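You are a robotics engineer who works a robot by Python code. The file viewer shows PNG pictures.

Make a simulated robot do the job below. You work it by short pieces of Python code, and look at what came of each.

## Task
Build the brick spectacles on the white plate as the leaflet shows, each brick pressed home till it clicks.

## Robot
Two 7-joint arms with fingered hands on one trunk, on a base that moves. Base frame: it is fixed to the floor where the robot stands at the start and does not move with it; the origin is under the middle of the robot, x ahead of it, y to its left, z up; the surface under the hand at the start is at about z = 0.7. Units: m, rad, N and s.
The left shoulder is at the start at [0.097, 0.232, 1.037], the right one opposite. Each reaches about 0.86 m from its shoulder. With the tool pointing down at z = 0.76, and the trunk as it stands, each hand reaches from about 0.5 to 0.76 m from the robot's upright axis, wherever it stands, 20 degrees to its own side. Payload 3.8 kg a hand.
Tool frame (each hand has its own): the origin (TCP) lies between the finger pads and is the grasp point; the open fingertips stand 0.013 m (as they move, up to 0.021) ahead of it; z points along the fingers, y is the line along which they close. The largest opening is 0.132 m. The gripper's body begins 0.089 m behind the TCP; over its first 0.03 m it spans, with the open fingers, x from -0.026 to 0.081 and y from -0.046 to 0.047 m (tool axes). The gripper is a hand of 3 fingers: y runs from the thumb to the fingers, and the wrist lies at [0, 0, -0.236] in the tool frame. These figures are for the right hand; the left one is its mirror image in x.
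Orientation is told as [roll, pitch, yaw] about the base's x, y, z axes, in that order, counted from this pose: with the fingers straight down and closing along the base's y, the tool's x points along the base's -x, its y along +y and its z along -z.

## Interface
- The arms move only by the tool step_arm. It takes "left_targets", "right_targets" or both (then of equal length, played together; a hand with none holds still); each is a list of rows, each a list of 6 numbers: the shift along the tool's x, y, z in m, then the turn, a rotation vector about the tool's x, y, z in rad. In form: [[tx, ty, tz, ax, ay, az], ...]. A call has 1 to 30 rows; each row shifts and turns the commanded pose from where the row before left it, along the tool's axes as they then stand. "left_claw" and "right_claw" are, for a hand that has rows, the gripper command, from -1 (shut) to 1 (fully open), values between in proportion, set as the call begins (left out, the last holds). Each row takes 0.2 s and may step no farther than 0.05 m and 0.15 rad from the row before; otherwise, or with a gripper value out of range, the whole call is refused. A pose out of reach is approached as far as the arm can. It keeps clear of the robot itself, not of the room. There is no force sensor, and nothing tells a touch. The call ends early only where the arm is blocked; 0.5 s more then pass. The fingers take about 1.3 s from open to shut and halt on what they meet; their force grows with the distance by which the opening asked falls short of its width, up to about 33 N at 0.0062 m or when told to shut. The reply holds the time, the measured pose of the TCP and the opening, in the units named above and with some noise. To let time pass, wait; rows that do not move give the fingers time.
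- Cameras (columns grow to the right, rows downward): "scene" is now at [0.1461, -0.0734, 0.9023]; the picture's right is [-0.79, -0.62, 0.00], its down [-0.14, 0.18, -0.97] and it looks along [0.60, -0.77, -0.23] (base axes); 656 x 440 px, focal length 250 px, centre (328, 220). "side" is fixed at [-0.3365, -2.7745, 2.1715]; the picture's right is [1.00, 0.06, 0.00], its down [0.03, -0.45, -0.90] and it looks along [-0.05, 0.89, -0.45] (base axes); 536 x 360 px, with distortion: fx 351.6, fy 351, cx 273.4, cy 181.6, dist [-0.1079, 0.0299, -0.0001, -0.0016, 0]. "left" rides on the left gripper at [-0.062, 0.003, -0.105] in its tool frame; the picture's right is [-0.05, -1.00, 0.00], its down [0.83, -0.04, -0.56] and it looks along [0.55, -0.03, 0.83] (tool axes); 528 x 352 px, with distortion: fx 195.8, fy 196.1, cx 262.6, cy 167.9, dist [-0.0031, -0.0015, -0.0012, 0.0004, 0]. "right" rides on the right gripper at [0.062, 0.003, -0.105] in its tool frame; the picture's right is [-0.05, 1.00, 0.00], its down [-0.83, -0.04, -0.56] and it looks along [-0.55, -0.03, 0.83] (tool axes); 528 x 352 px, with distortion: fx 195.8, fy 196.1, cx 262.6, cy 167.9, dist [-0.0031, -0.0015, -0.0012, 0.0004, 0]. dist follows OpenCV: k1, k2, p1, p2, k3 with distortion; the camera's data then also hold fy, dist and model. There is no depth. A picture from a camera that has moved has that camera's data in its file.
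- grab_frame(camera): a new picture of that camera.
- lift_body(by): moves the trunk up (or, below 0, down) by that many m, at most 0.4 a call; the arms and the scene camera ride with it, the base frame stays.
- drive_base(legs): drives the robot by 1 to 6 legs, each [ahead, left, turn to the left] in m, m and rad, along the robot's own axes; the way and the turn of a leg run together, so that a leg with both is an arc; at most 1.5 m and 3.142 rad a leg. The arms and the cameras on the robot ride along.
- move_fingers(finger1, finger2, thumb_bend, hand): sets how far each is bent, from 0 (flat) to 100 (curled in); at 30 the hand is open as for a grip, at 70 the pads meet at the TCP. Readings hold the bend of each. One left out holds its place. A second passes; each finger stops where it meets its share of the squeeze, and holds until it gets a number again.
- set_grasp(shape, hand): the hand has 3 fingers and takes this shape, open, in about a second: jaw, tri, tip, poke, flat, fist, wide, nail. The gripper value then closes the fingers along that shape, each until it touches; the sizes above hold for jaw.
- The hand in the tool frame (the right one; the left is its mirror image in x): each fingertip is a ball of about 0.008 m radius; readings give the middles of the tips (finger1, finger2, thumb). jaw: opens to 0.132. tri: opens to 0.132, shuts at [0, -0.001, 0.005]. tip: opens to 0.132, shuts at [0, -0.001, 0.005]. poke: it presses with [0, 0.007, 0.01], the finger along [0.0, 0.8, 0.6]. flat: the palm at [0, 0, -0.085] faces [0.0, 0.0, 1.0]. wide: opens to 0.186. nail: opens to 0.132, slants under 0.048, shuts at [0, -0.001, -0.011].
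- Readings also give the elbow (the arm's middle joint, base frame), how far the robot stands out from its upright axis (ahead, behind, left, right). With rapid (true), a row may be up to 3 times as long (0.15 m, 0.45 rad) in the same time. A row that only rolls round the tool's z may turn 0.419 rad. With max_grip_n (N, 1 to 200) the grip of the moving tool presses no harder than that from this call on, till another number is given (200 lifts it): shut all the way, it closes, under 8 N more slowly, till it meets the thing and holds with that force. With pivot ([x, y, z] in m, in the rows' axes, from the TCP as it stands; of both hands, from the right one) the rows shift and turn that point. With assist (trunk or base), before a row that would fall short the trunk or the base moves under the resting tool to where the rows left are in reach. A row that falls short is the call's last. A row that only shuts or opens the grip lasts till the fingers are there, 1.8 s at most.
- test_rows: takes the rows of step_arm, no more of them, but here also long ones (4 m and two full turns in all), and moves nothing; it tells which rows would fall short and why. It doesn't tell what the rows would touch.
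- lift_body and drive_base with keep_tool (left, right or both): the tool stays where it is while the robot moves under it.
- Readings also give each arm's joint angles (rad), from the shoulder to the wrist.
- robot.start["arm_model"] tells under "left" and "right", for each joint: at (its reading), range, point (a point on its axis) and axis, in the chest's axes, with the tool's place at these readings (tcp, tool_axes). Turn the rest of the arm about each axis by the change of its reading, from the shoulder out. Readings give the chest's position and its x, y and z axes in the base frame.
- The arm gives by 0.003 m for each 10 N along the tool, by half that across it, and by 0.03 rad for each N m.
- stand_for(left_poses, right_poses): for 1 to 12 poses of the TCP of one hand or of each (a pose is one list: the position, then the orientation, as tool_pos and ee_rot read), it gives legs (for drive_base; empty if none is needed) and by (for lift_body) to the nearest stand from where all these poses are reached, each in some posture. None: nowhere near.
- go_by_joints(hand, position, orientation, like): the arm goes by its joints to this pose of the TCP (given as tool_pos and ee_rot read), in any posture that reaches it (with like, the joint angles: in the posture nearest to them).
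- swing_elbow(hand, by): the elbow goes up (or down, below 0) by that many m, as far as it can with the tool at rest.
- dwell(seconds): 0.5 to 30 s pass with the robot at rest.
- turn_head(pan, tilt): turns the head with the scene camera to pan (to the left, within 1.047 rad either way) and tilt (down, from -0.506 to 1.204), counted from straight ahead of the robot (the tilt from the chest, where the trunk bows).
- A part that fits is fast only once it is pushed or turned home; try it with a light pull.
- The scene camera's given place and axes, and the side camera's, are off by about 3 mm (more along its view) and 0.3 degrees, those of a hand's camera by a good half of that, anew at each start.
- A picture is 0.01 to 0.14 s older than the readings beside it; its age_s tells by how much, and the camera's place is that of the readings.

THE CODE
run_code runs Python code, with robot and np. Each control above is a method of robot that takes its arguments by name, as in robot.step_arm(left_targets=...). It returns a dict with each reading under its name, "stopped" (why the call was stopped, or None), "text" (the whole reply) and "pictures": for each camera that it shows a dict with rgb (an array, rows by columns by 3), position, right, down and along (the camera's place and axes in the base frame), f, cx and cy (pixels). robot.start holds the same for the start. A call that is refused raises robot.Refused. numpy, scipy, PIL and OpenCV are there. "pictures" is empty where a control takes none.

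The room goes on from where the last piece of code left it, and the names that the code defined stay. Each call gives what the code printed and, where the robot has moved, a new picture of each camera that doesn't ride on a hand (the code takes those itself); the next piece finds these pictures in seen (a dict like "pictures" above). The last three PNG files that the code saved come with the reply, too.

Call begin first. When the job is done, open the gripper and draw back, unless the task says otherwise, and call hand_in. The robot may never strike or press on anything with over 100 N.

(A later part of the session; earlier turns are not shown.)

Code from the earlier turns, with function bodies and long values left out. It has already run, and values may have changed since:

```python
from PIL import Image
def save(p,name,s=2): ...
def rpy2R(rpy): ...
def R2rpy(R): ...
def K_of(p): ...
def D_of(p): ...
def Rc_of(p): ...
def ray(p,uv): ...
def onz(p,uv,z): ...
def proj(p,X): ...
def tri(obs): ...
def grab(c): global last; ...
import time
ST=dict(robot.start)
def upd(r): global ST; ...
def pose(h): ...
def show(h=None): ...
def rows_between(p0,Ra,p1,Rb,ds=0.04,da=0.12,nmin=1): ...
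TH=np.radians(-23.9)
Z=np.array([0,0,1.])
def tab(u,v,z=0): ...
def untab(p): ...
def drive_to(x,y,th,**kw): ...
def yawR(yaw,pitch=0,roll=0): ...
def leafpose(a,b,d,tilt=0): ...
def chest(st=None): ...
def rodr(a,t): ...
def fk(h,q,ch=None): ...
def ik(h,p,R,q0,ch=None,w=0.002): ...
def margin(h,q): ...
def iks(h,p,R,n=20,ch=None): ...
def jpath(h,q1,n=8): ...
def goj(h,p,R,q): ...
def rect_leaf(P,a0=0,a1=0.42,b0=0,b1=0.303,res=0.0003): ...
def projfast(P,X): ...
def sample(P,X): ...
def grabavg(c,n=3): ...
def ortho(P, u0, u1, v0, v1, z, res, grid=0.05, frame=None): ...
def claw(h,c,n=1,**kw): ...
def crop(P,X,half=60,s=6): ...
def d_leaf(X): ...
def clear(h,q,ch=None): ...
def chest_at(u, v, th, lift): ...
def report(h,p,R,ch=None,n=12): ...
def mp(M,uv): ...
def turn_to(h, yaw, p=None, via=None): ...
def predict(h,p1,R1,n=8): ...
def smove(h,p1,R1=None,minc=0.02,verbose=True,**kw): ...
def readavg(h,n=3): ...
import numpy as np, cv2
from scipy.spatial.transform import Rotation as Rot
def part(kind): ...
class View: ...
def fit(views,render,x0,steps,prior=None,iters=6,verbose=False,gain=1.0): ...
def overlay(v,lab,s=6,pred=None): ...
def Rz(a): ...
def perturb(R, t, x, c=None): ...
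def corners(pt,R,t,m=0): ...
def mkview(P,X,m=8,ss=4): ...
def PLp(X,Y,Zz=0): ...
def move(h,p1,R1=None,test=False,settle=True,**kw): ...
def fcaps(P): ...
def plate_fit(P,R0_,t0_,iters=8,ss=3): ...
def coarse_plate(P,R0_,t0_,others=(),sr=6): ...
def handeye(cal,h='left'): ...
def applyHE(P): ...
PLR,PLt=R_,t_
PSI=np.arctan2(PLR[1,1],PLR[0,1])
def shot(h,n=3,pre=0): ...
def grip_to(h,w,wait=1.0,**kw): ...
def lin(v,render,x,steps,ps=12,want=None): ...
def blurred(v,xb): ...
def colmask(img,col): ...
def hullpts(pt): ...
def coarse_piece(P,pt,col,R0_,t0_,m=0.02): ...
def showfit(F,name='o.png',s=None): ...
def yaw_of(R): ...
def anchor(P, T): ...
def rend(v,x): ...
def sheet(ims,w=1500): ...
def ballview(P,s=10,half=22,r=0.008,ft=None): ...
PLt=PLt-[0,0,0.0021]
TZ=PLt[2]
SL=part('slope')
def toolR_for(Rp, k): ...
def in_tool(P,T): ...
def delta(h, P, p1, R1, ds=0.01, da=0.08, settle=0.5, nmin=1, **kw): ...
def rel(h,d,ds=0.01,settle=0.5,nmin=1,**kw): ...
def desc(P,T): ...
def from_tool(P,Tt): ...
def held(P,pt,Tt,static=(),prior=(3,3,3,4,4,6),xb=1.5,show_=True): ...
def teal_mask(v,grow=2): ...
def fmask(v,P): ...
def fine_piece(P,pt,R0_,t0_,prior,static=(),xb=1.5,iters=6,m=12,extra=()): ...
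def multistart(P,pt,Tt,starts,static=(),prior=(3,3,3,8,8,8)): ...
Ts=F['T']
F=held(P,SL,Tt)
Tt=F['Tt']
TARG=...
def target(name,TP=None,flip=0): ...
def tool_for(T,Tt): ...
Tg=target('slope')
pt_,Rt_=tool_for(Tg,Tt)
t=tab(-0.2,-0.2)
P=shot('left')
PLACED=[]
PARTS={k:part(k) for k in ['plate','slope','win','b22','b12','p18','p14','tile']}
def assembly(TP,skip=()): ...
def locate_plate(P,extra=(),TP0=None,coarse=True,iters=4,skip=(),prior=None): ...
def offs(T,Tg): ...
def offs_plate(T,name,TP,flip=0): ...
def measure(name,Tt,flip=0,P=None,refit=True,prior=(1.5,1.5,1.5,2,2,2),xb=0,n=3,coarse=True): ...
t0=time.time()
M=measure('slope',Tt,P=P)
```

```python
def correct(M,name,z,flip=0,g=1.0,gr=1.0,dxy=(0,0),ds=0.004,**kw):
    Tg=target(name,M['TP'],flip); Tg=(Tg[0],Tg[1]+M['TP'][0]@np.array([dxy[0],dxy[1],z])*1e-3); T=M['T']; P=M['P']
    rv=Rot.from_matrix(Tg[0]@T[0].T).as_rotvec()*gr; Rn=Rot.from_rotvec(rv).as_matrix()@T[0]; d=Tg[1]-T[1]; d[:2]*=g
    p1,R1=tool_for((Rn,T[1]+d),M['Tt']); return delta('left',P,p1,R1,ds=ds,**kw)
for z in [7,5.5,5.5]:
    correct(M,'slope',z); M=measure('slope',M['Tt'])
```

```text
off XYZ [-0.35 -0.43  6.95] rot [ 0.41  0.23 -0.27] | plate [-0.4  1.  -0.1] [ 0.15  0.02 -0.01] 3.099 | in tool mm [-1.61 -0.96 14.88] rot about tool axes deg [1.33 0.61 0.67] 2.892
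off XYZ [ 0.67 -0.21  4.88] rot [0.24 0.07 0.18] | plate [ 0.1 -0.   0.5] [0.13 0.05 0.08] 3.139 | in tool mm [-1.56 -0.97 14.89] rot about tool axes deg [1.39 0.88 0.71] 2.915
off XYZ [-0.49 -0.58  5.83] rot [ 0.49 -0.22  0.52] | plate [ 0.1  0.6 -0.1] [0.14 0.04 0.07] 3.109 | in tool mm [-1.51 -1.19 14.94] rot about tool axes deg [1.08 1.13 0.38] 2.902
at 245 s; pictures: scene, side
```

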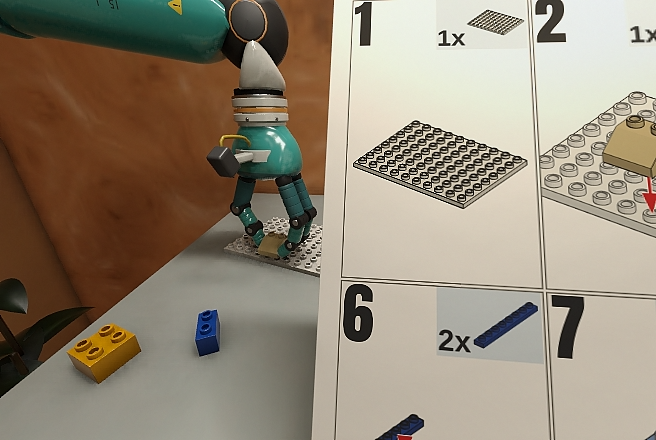

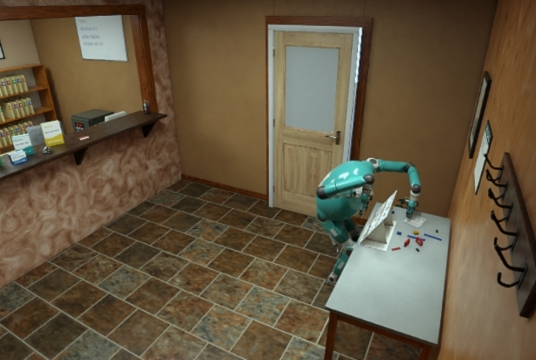

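```python
for z in [4.2,3.0,2.0]:
    correct(M,'slope',z,g=0.6,gr=0.4); M=measure('slope',M['Tt']); print(M['P']['ft'][:,1:].ravel())
showfit(M['F'],s=8)
```

```text
off XYZ [0.13 0.31 4.53] rot [-0.31 -0.49  0.1 ] | plate [-0.7 -0.7  0.5] [0.07 0.03 0.05] 3.093 | in tool mm [-1.82 -1.17 14.64] rot about tool axes deg [0.98 0.61 0.47] 2.907
[ 0.0202  0.0046  0.0211  0.0049 -0.0231  0.0047]
off XYZ [ 0.45 -0.24  4.01] rot [-0.2  -0.02  0.11] | plate [-0.7 -0.7  0.5] [ 0.13 -0.03  0.06] 3.048 | in tool mm [-1.81 -1.18 14.62] rot about tool axes deg [1.15 0.62 0.45] 2.813
[ 0.0202  0.0046  0.0211  0.0049 -0.0231  0.0047]
off XYZ [ 0.41 -0.23  3.85] rot [-0.22  0.09  0.  ] | plate [ 0.6 -0.5  0.1] [ 0.19 -0.01 -0.06] 3.11 | in tool mm [-1.85 -1.11 14.54] rot about tool axes deg [1.11 0.53 0.56] 2.846
[ 0.0202  0.0046  0.0211  0.0049 -0.0231  0.0047]
at 253 s; pictures: scene, side, o.png
```

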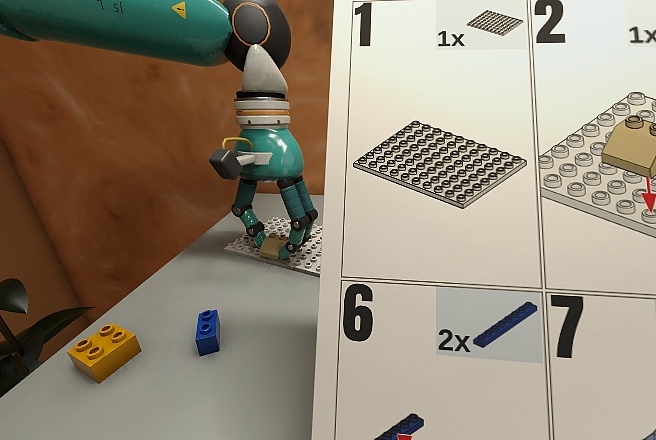

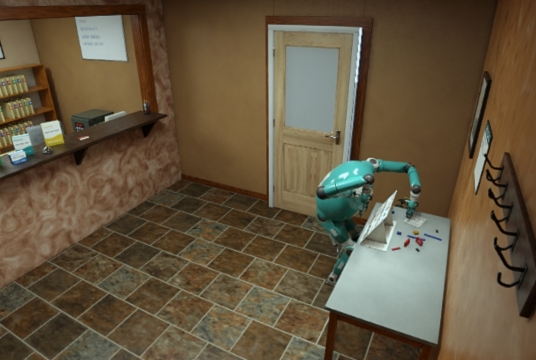

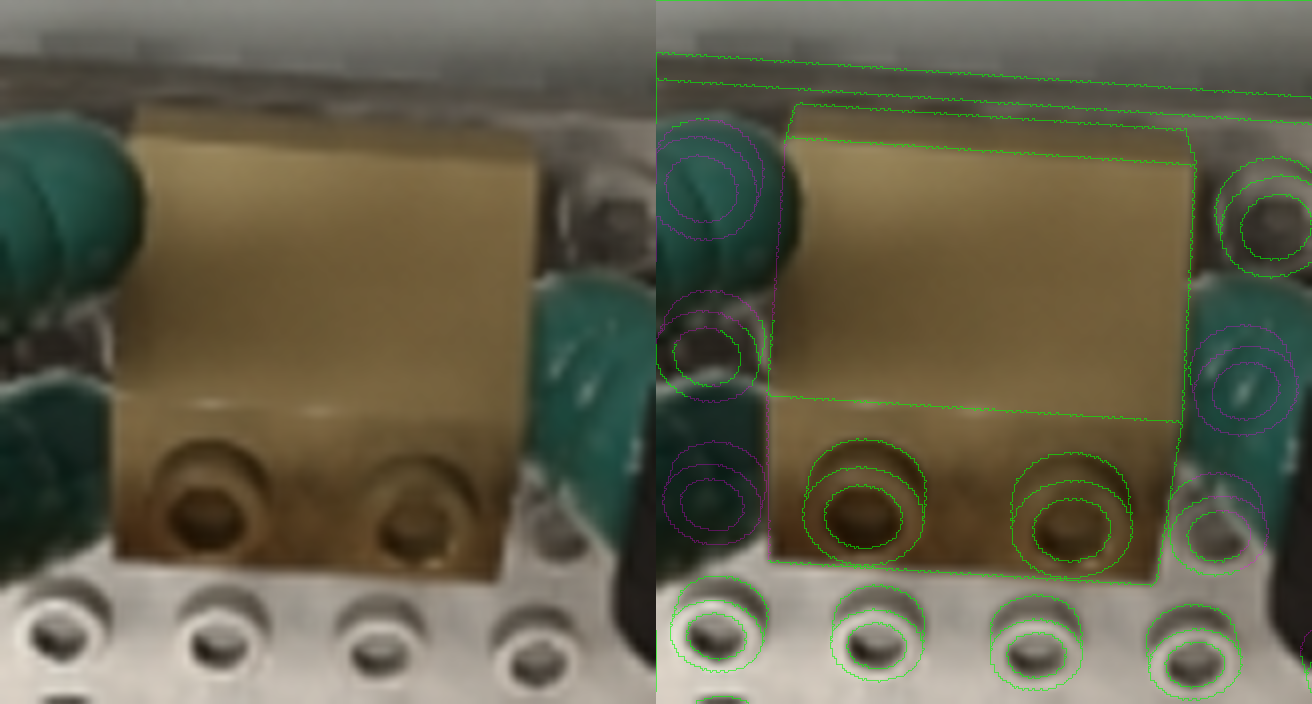

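```python
rel('left',[0,0,0.0029])
M=measure('slope',M['Tt'])
Tw=M['T']
grip_to('left',0.042)
P=shot('left'); M=measure('slope',in_tool(P,from_tool(P,M['Tt'])),P=P,xb=1.2,prior=(3,3,4,4,4,4)); showfit(M['F'],s=8)
```

```text
off XYZ [ 0.06 -0.45  4.11] rot [-0.07 -0.24  0.09] | plate [ 0.  -0.3  0.4] [ 0.11 -0.02 -0.  ] 3.081 | in tool mm [-1.74 -1.21 14.68] rot about tool axes deg [1.06 0.78 0.49] 2.866
off XYZ [-0.16 -0.21  3.82] rot [-0.16  2.54  0.23] | plate [-0.  -0.4  0.4] [ 0.1  -0.01 -0.01] 3.194 | in tool mm [-1.55 -1.45 14.74] rot about tool axes deg [3.85 0.69 0.33] 3.006
at 259 s; pictures: scene, side, o.png
```

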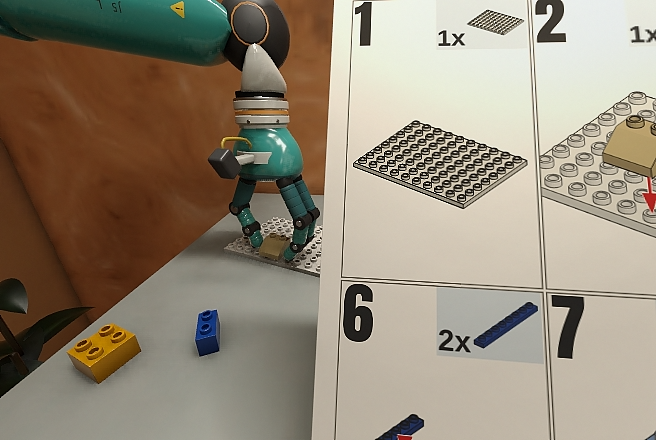

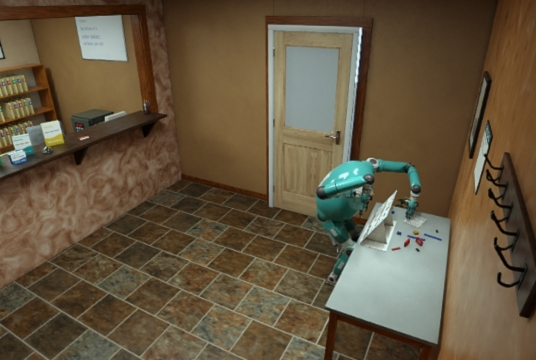

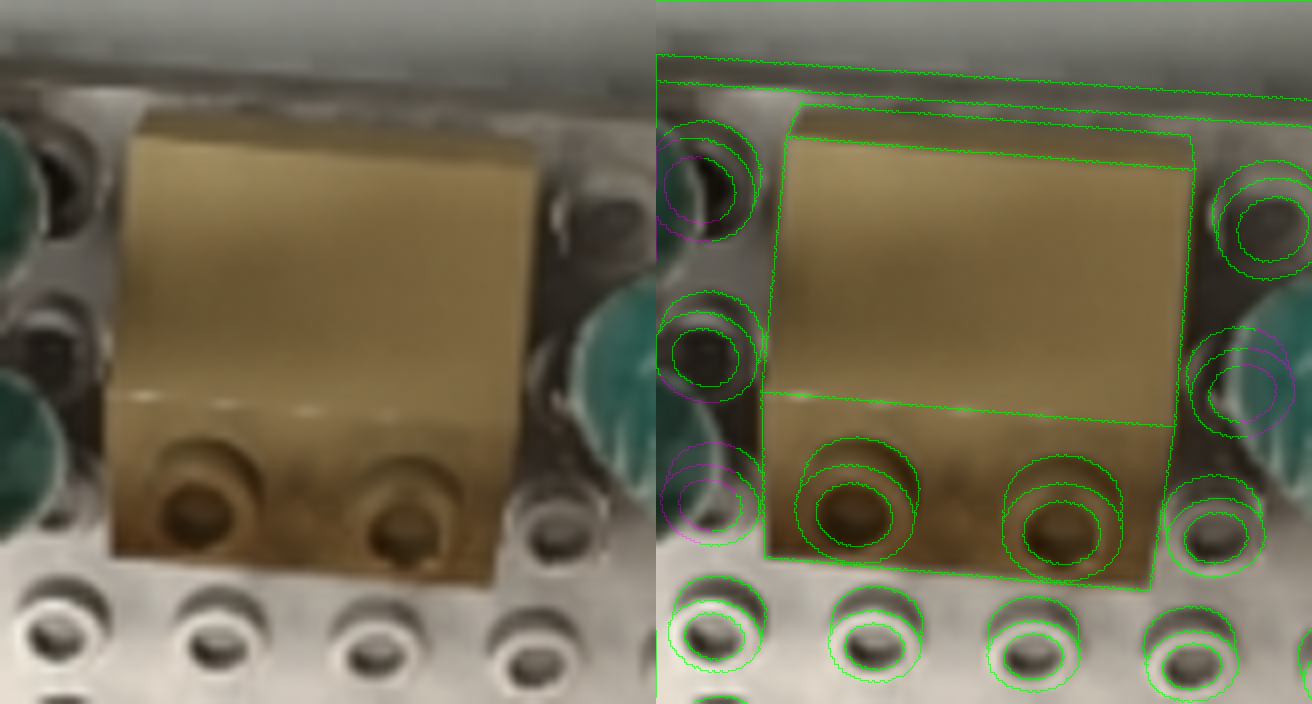

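```python
def look(p,R,**kw):
    smove('left',p,R,ds=0.015,verbose=False,**kw); return shot('left')
def survey(name,Ps,x0=None,flip=0,prior=(3,3,4,5,5,5),xb=1.2,img='o.png'):
    pt=PARTS[TARG[name][0]]; T=target(name,None,flip); T=perturb(*T,x0) if x0 is not None else T; Qs=[]
    for P in Ps:
        if 'anch' not in P:
            FP=locate_plate(P,[(pt,*T)],skip=(name,)); P['anch']=anchor(P,FP['T']); print('plate',np.round(offs(FP['T'],(PLR,PLt))[0],1),np.round(offs(FP['T'],(PLR,PLt))[1],2),FP['cost'])
        Qs.append(P['anch'])
    F=fine_piece(Qs[0],pt,*T,prior=prior,static=assembly((PLR,PLt),(name,)),xb=xb,extra=Qs[1:],iters=8)
    d,e=offs_plate(F['T'],name,(PLR,PLt),flip); print(name,'off XYZ',np.round(d,2),'rot',np.round(e,2),'sd',np.round(F['sd'],2),F['cost'])
    s=8 if max(max(v.img.shape[:2]) for v in F['vs'])<95 else 4
    if img: sheet(sum([overlay(v,l,s) for v,l in zip(F['vs'],F['labs'])],[]),1550).save(img)
    F['d'],F['e']=d,e; return F
rel('left',[0,0,0.03],ds=0.006)
grip_to('left',0.09)
Pa=look(PLp(0,-0.02,0.06)-0.0*Z,yawR(PSI+np.pi)@Rot.from_rotvec([0,-0.3,0]).as_matrix())
Pb=look(PLp(-0.015,-0.045,0.06),yawR(PSI+np.pi/2))
F=survey('slope',[Pa,Pb],[0,0,3.8,0,2,0])
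```

```text
plate [ 0.9 -0.6  0. ] [ 0.15  0.12 -0.12] 2.977
plate [-1.4 -0.  -0.2] [-0.02 -0.1  -0.12] 3.264
slope off XYZ [-0.12  0.09  3.93] rot [ 0.62  2.34 -0.03] sd [0.06 0.04 0.07 0.12 0.14 0.1 ] 2.876
at 272 s; pictures: scene, side, o.png
```

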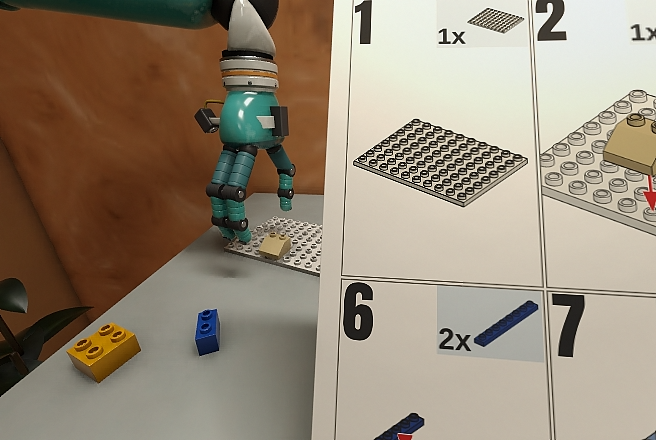

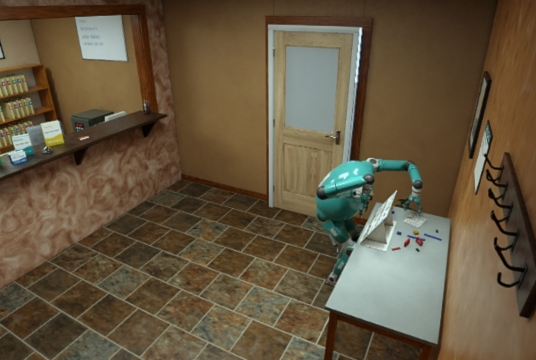

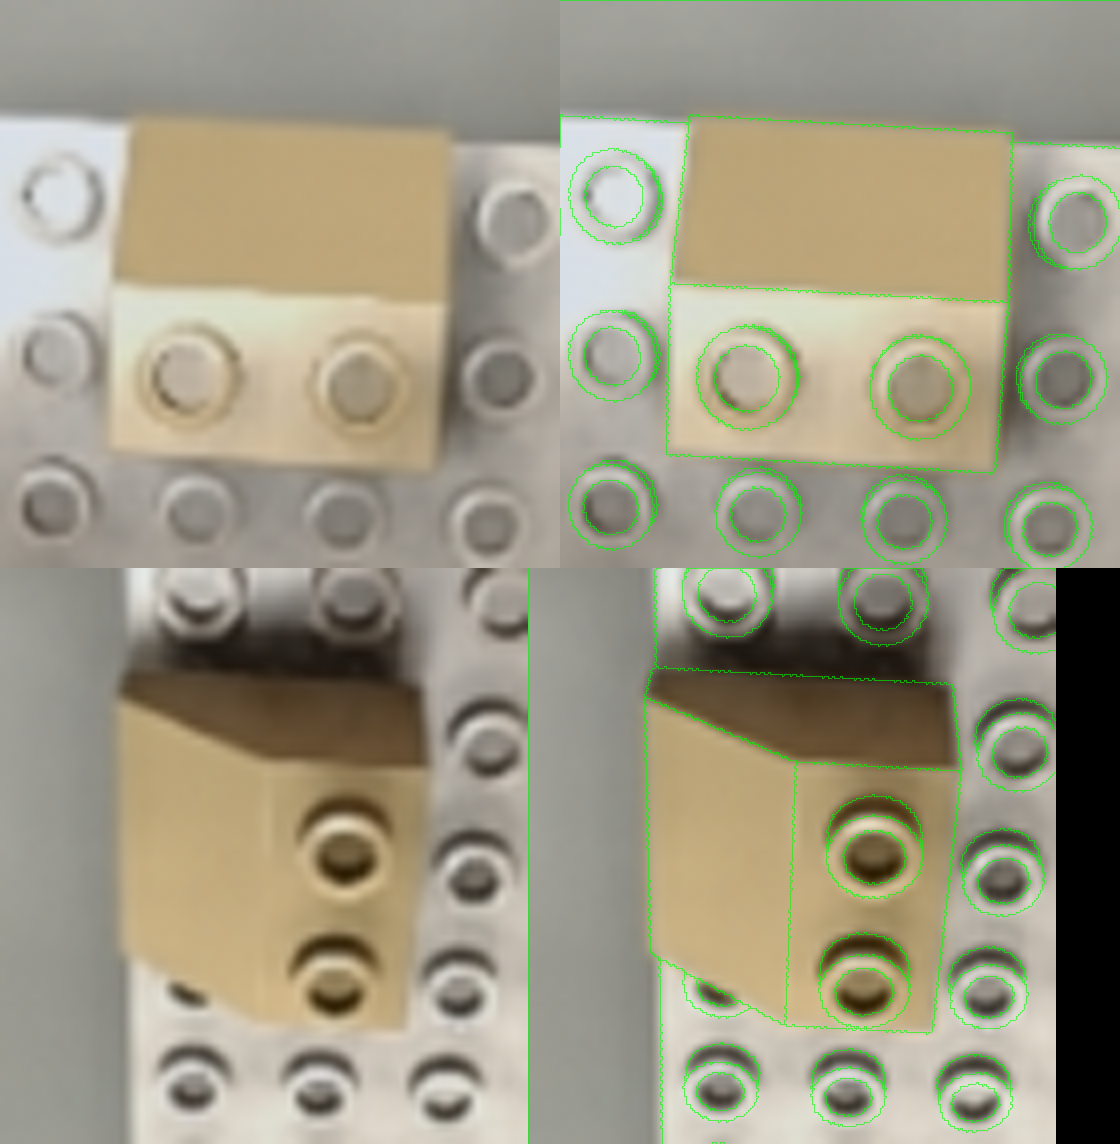

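```python
def where(name=None,x0=None,n=2,flip=0,coarse=True):
    P=shot('left',n); ex=[]
    if name: ex=[(PARTS[TARG[name][0]],*perturb(*target(name,None,flip),x0 if x0 is not None else [0,0,2]))]
    FP=locate_plate(P,ex,skip=(name,),coarse=coarse); Q=anchor(P,FP['T']); P['anch']=Q; Q['FP']=FP; Q['raw']=P
    Q['loc']=PLR.T@(Q['tp']-PLt)*1000; return Q
def servo_tool(loc,R,name=None,x0=None,tol=0.6,it=3,flip=0):
    for i in range(it):
        Q=where(name,x0,flip=flip); e=Q['loc']-loc; print('tool at',np.round(Q['loc'],2),'err',np.round(e,2),'cost',Q['FP']['cost'])
        if np.abs(e[:2]).max()<tol and abs(e[2])<1: break
        if i==it-1: break
        delta('left',Q,PLp(*(np.array(loc)*1e-3)),R,ds=0.005)
    return Q
Rp=yawR(PSI+np.pi/2)
smove('left',PLp(0,-0.0355,0.065),Rp,ds=0.01); grip_to('left',0.004,wait=1.5); print(ST['left_fingertips'])
smove('left',PLp(0,-0.0355,0.050),Rp,ds=0.005)
Q=servo_tool([0,-35.5,48],Rp,'slope',[0,0,4])
save(Q,'left.png'); S=grab('scene'); Image.fromarray(crop(S,PLp(0,-0.048,0.03),50,8)[0]).save('s.png')
```

```text
left at [ 0.3041 -0.1471  0.7642] err mm [-0.5 -0.5 -1. ] rad 0.003 q [ 1.88  1.   -1.29  1.89 -1.61  1.51  1.  ] clr 0.091
[[-0.0116, 0.0102, 0.0059], [0.0124, 0.0101, 0.0049], [0.0001, -0.0109, 0.0037]]
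left at [ 0.3024 -0.1477  0.7513] err mm [-2.3 -0.3  1.1] rad 0.003 q [ 1.85  0.99 -1.3   1.89 -1.64  1.49  1.  ] clr 0.091
tool at [  1.42 -36.07  51.12] err [ 1.42 -0.57  3.12] cost 3.193
tool at [ -0.47 -35.08  48.55] err [-0.47  0.42  0.55] cost 3.204
at 283 s; pictures: scene, side, left.png, s.png
```

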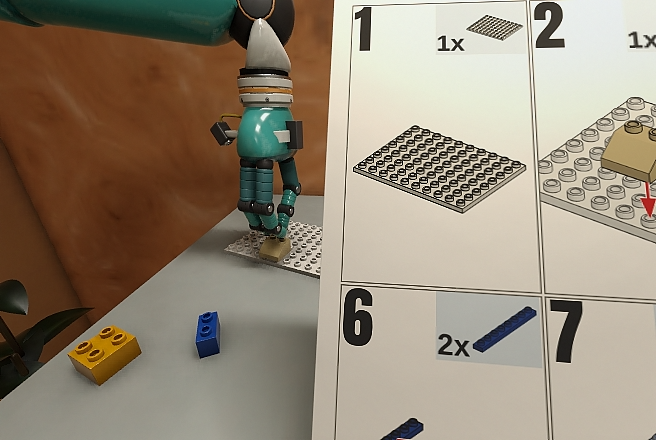

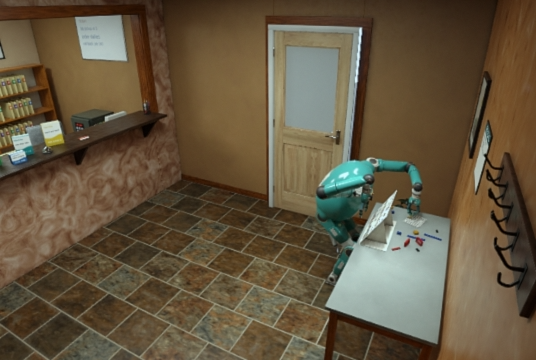

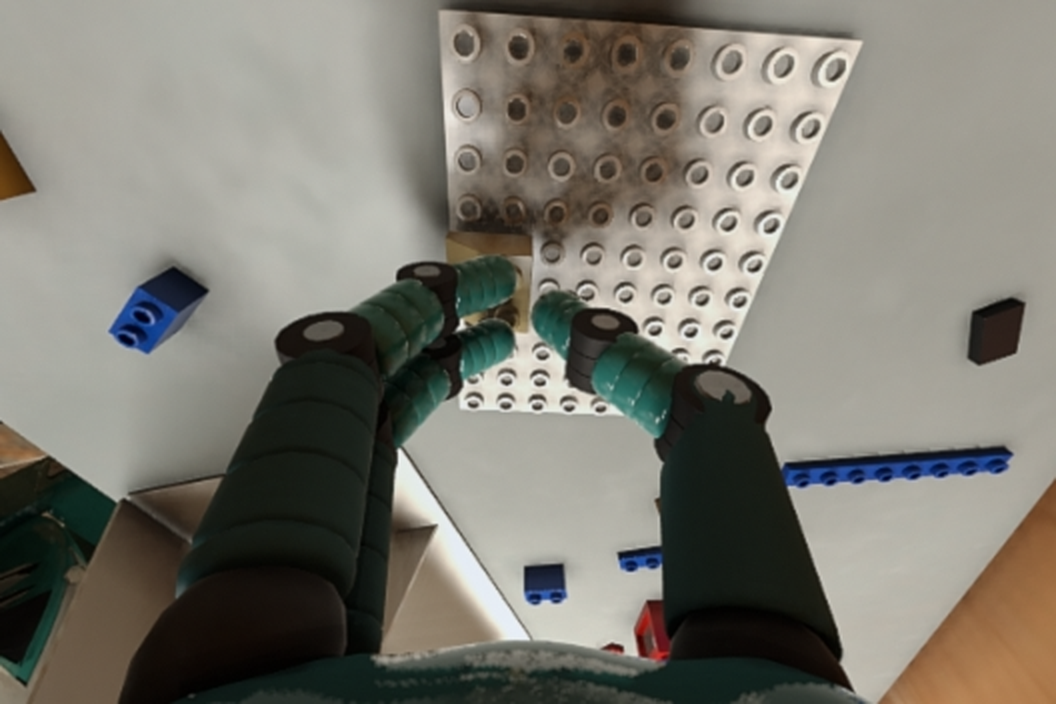

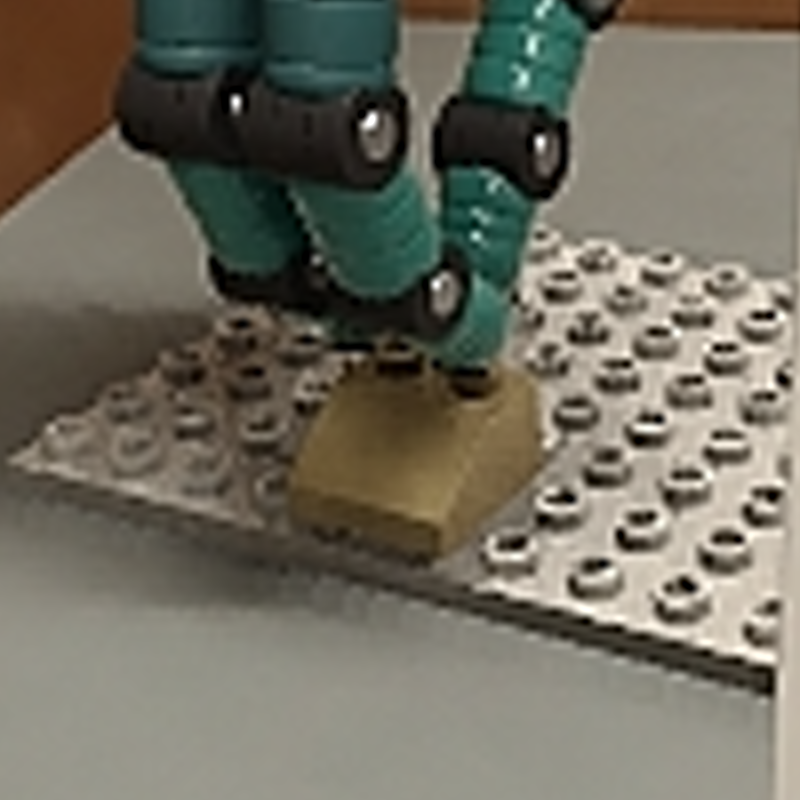

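```python
def press(Q,name,steps,flip=0,fmax=40,look_=True,x0=None):
    z0=Q['loc'].copy(); cmd=0; ims=[]
    for s in steps:
        r=rel('left',[0,0,-s*1e-3],ds=0.001); cmd+=s
        Q=where(name,x0,flip=flip,n=1); d=Q['loc']-z0; f=(cmd+d[2])/0.3
        print('cmd',cmd,'tool',np.round(Q['loc'],2),'moved',np.round(d,2),'F~',round(f,1),'ft',np.round(Q['ft'][:,1:].ravel()*1000,1),'pl',np.round(offs(Q['FP']['T'],(PLR,PLt))[0],1))
        if look_:
            S=grab('scene'); T=target(name); ims.append(crop(S,T[1]+0.012*Z,30,6)[0])
        if r['stopped'] or f>fmax or np.abs(d[:2]).max()>3: break
    if ims: sheet(ims,1450).save('s.png')
    return Q,cmd
Q1,cmd=press(Q,'slope',[3,2,2,2,2])
```

```text
cmd 3 tool [ -0.5  -35.03  47.07] moved [-0.03  0.05 -1.48] F~ 5.1 ft [  9.8   4.8  10.1   5.3 -10.9   3.7] pl [-0.8 -0.6  0.1]
cmd 5 tool [ -0.76 -33.8   45.29] moved [-0.28  1.28 -3.26] F~ 5.8 ft [  9.8   4.8  11.4   5.7 -10.9   3.7] pl [ 0.5 -0.4 -0.4]
cmd 7 tool [ -0.74 -33.43  45.42] moved [-0.27  1.65 -3.13] F~ 12.9 ft [  8.8   4.6  11.4   5.7 -10.9   3.7] pl [-1.3  0.3 -0.9]
cmd 9 tool [ -0.42 -33.37  44.66] moved [ 0.06  1.71 -3.89] F~ 17.0 ft [ 10.2   5.4  11.5   5.9 -10.9   3.7] pl [-0.8 -0.6  0.7]
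cmd 11 tool [ -0.22 -33.64  44.82] moved [ 0.26  1.44 -3.74] F~ 24.2 ft [  8.7   4.8  10.4   4.3 -10.9   3.7] pl [-0.7 -0.6  0.8]
at 292 s; pictures: scene, side, s.png
```

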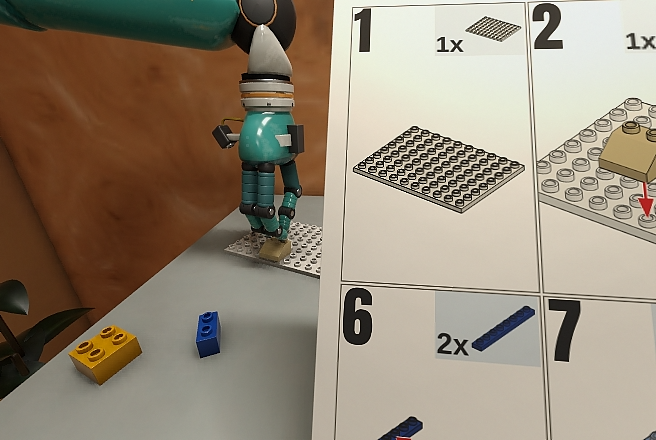

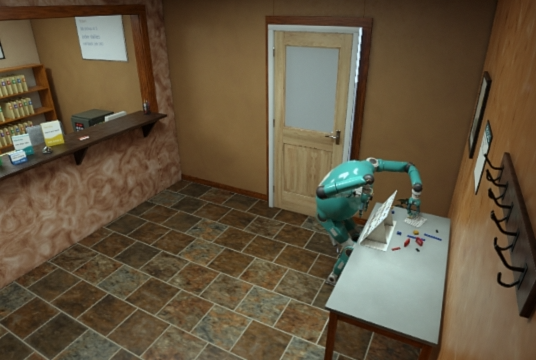

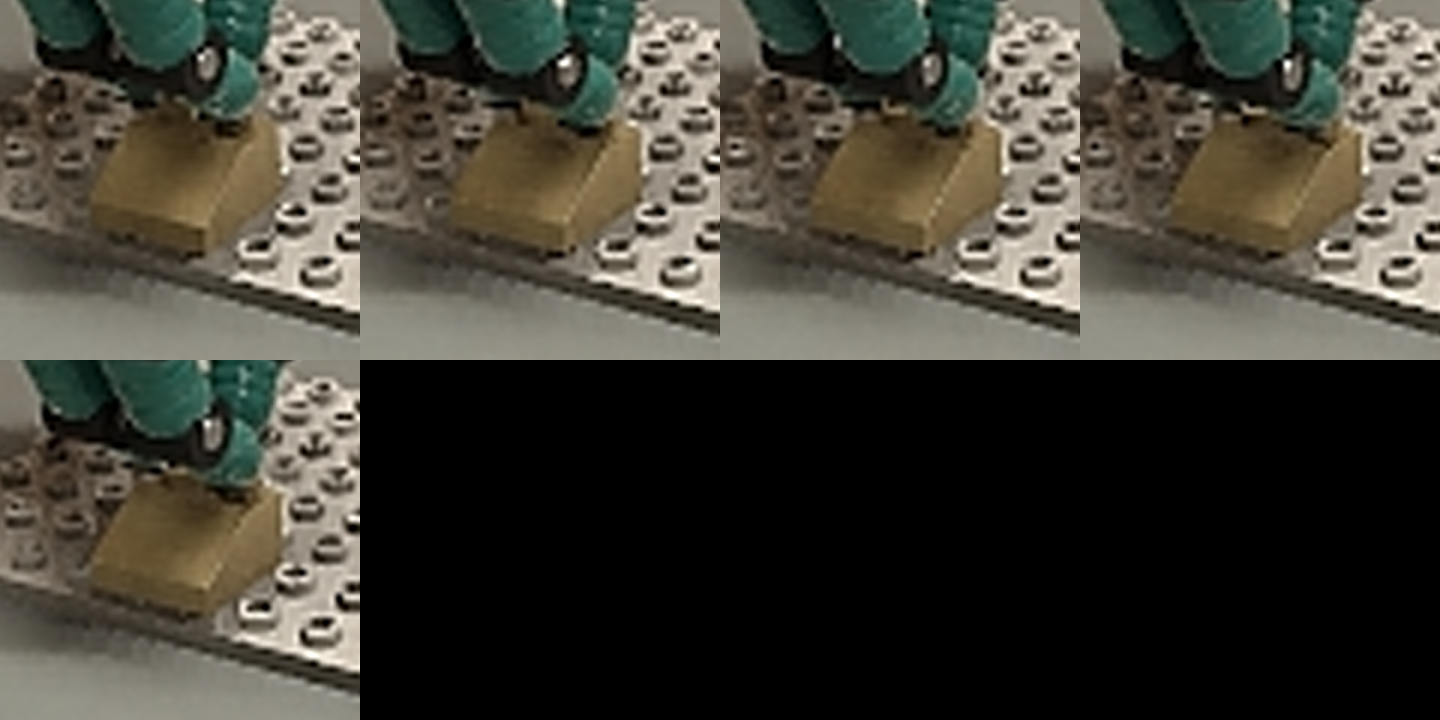

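```python
P=shot('left',3)
F=survey('slope',[P],[0,0,2,0,0,0],prior=(0.5,0.5,4,3,3,1))
save(P,'left.png')
```

```text
plate [-0.7 -0.6  0.7] [ 0.03 -0.09  0.01] 3.194
slope off XYZ [0.22 0.04 1.36] rot [-5.64  0.55  0.49] sd [0.16 0.11 0.37 0.42 0.55 0.18] 3.53
at 294 s; pictures: scene, side, o.png, left.png
```

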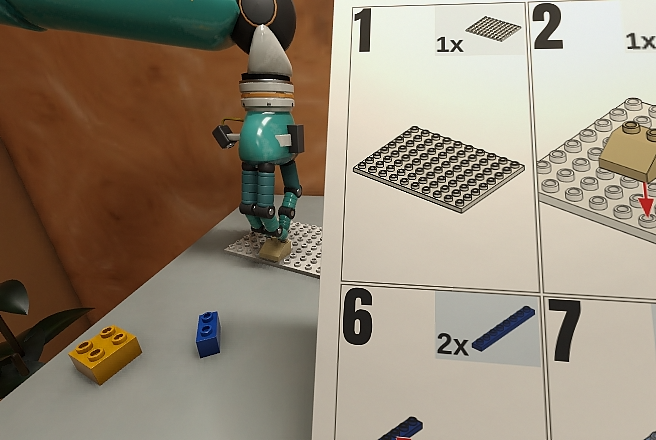

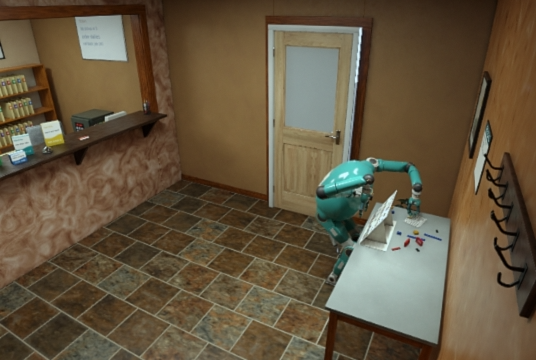

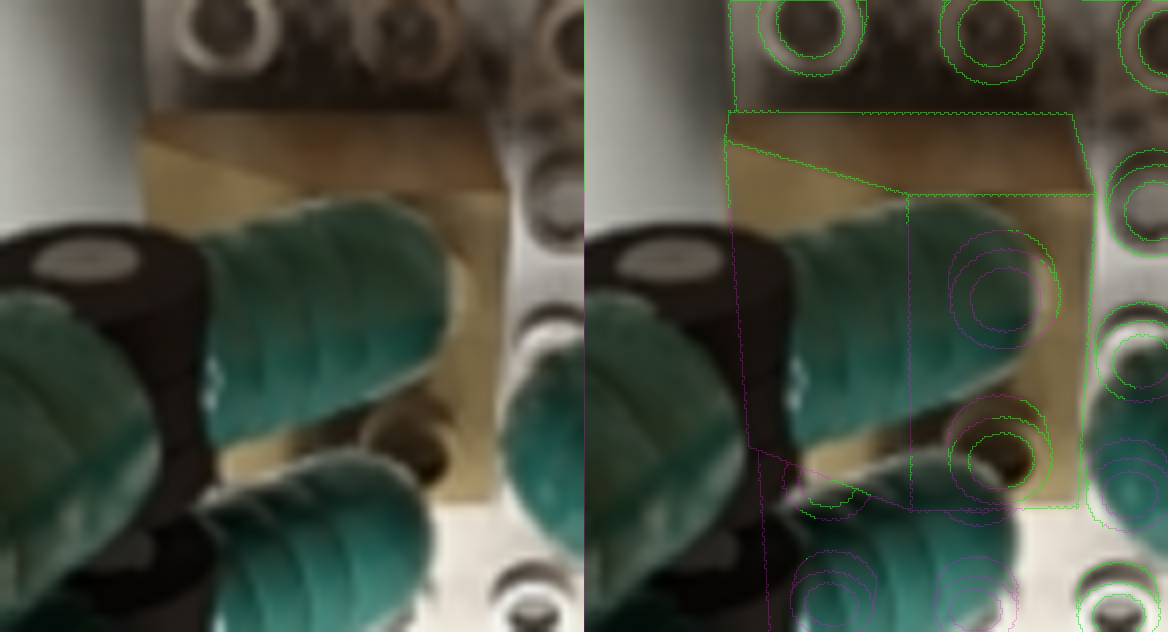

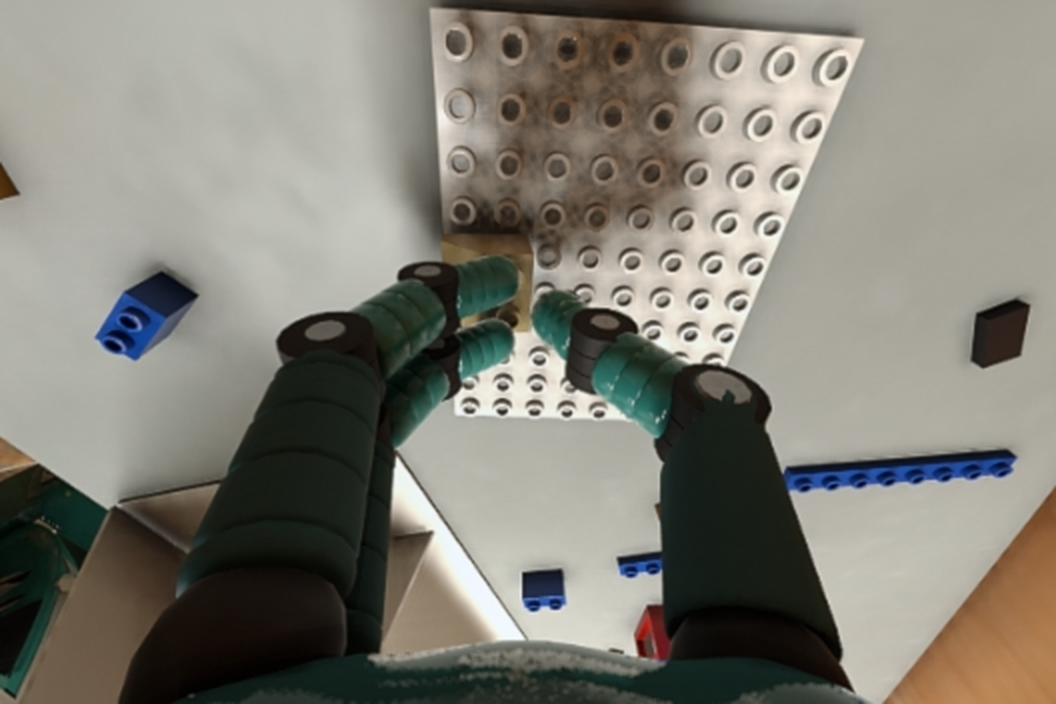

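```python
rel('left',[0,0,0.025],ds=0.004)
grip_to('left',0.08)
Pb=shot('left')
F=survey('slope',[Pb],[0,0,1.5,-5,0,0],prior=(1,1,4,4,4,2))
S=grab('scene'); Image.fromarray(crop(S,PLp(0,-0.048,0.02),30,10)[0]).save('s.png')
```

```text
plate [-1.   0.9 -1. ] [-0.   -0.14 -0.03] 3.196
slope off XYZ [ 0.39  0.03 -0.1 ] rot [-0.02 -1.37 -0.21] sd [0.06 0.04 0.09 0.11 0.13 0.09] 3.208
at 300 s; pictures: scene, side, o.png, s.png
```

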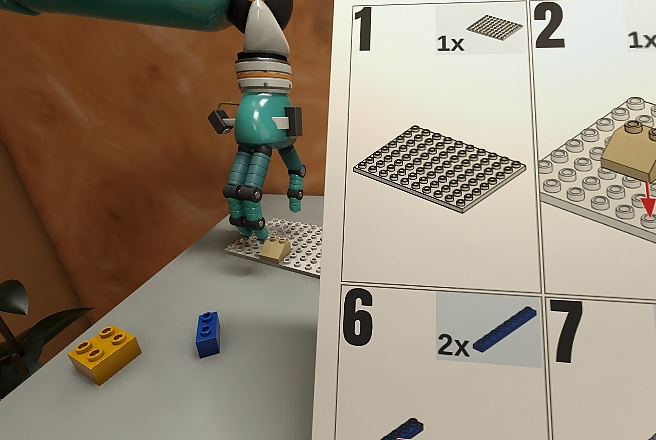

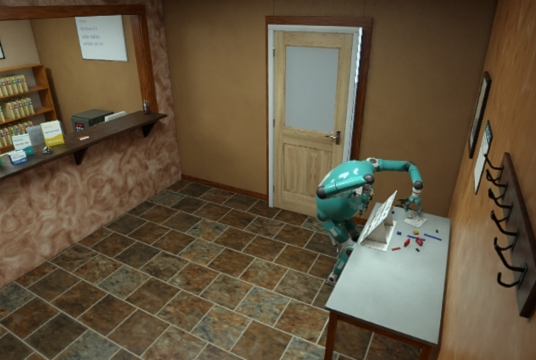

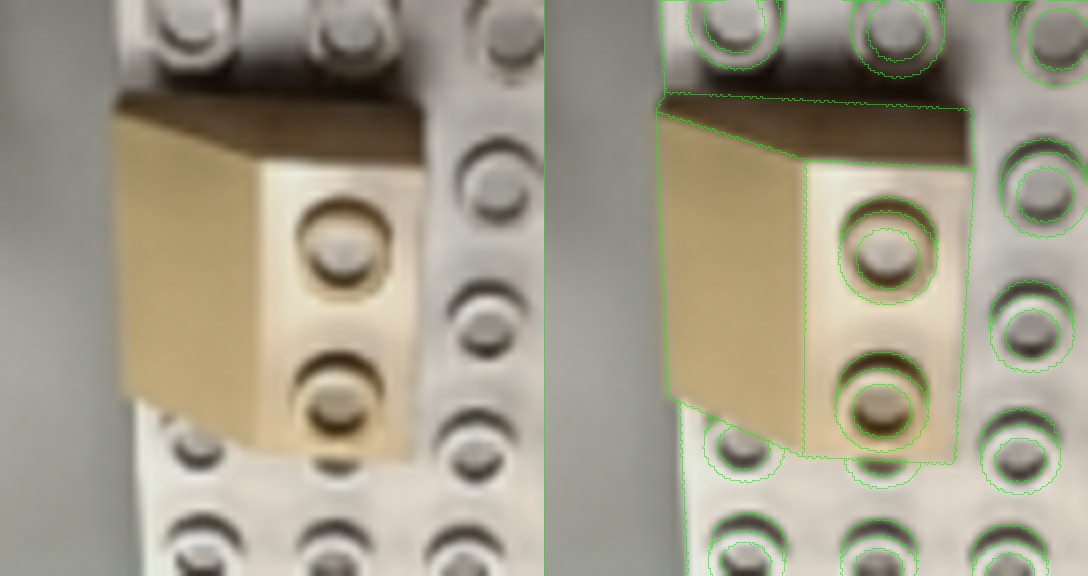

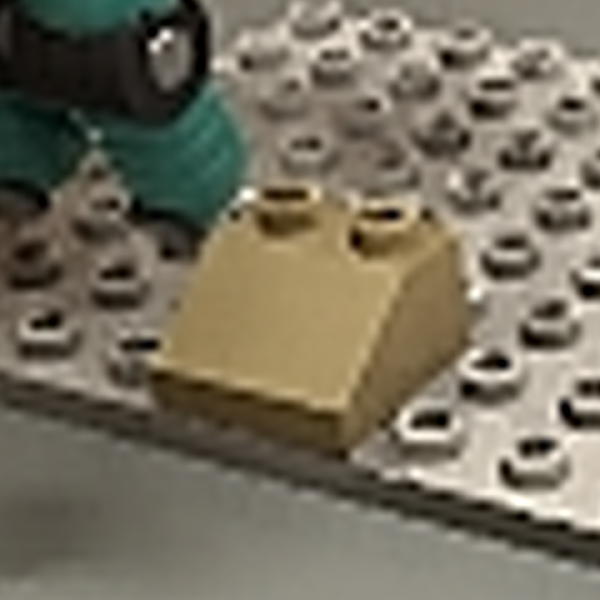

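```python
Rg=yawR(PSI+np.pi)
smove('left',PLp(0,-0.0465,0.06),Rg,ds=0.01); grip_to('left',0.046)
smove('left',PLp(0,-0.0465,0.032),Rg,ds=0.006)
Q=servo_tool([0,-46.5,26.5],Rg,'slope',[0,0,0])
claw('left',-1,max_grip_n=3); upd(robot.dwell(seconds=1.5)); print(ST['left_width'])
def both(name,x0,flip=0):
    P=shot('left',2); pt=PARTS[TARG[name][0]]; T=perturb(*target(name,None,flip),x0)
    FP=locate_plate(P,[(pt,*T)],skip=(name,)); Q=anchor(P,FP['T']); P['anch']=Q
    print('tool',np.round(PLR.T@(Q['tp']-PLt)*1000,2),'reading z',round(P['tp'][2],4),'plate',np.round(offs(FP['T'],(PLR,PLt))[0],1),np.round(offs(FP['T'],(PLR,PLt))[1],2))
    return survey(name,[P],x0,flip)
F=both('slope',[0,0,0])
for i in range(2):
    rel('left',[0,0,0.0012]); F=both('slope',[0,0,F['d'][2]])
```

```text
left at [ 0.292  -0.1443  0.7623] err mm [-2.2 -0.4  2.1] rad 0.006 q [ 1.86  1.02 -1.27  1.94 -1.62  1.52  2.6 ] clr 0.063
left at [ 0.2944 -0.1444  0.7303] err mm [-0.  -1.5 -1.9] rad 0.004 q [ 1.81  1.   -1.3   1.92 -1.68  1.48  2.59] clr 0.062
tool at [ -0.26 -45.54  30.8 ] err [-0.26  0.96  4.3 ] cost 3.193
tool at [ -0.06 -45.96  27.28] err [-0.06  0.54  0.78] cost 3.138
0.0295
tool [ -0.6  -46.04  27.16] reading z 0.7278 plate [ 0.7 -0.1  0.6] [0.16 0.06 0.07]
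slope off XYZ [ 0.06 -0.59  0.62] rot [-1.36 -1.18 -0.  ] sd [0.07 0.09 0.11 0.24 0.28 0.2 ] 2.877
tool [ -0.6  -46.09  27.18] reading z 0.7286 plate [ 0.6 -0.3  1. ] [-0.26  0.05  0.09]
slope off XYZ [ 0.04 -0.62  0.65] rot [-1.38 -0.98  0.17] sd [0.06 0.11 0.12 0.25 0.27 0.2 ] 2.891
tool [ -0.57 -46.1   27.14] reading z 0.7278 plate [ 0.5 -0.4 -0.1] [-0.7   0.02  0.11]
slope off XYZ [ 0.02 -0.61  0.58] rot [-1.48 -0.85  0.25] sd [0.06 0.11 0.13 0.27 0.26 0.19] 2.88
at 319 s; pictures: scene, side, o.png
```

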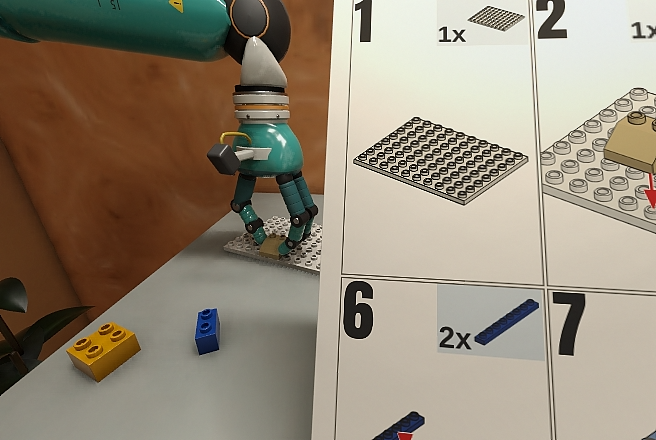

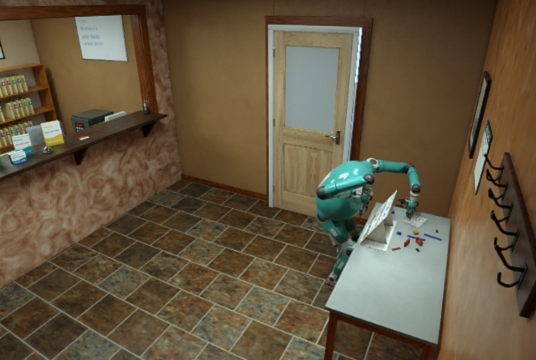

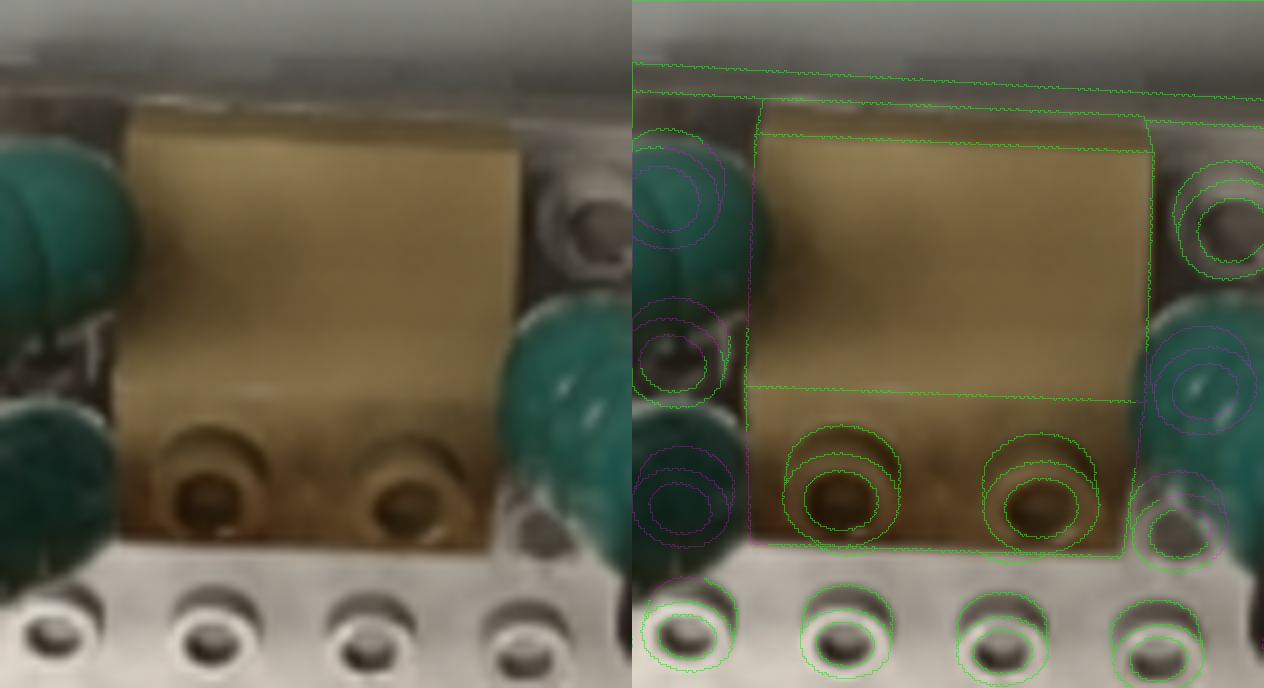

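```python
rel('left',[0,0,-0.0024]); grip_to('left',0.05)
rel('left',[0,0,0.04],ds=0.008); grip_to('left',0.11)
PLACED.append('slope')
Pa=look(PLp(0.06,0.0,0.10),yawR(PSI+np.pi/2)@Rot.from_rotvec([0,0.0,0]).as_matrix())
FP=locate_plate(Pa); print(offs(FP['T'],(PLR,PLt)),FP['cost'])
Pb=look(tab(0.39,-0.30,0.83),yawR(TH+np.pi/2)); save(Pb,'left.png',3)
ortho(Pb,0.2,0.6,-0.7,-0.25,TZ+0.003,0.0004).save('map.png')
```

```text
left at [ 0.3182 -0.2139  0.803 ] err mm [-0.9  1.   2.8] rad 0.004 q [ 2.    0.82 -1.26  1.73 -1.56  1.59  1.04] clr 0.06
(array([-0.4597, -0.2475,  0.5507]), array([-0.0257, -0.1881,  0.0952])) 3.214
left at [ 0.3891 -0.3032  0.8301] err mm [-2.1 -2.5  0.1] rad 0.01 q [ 2.13  0.49 -1.27  1.17 -1.55  1.63  1.14] clr 0.126
at 336 s; pictures: scene, side, left.png, map.png
```

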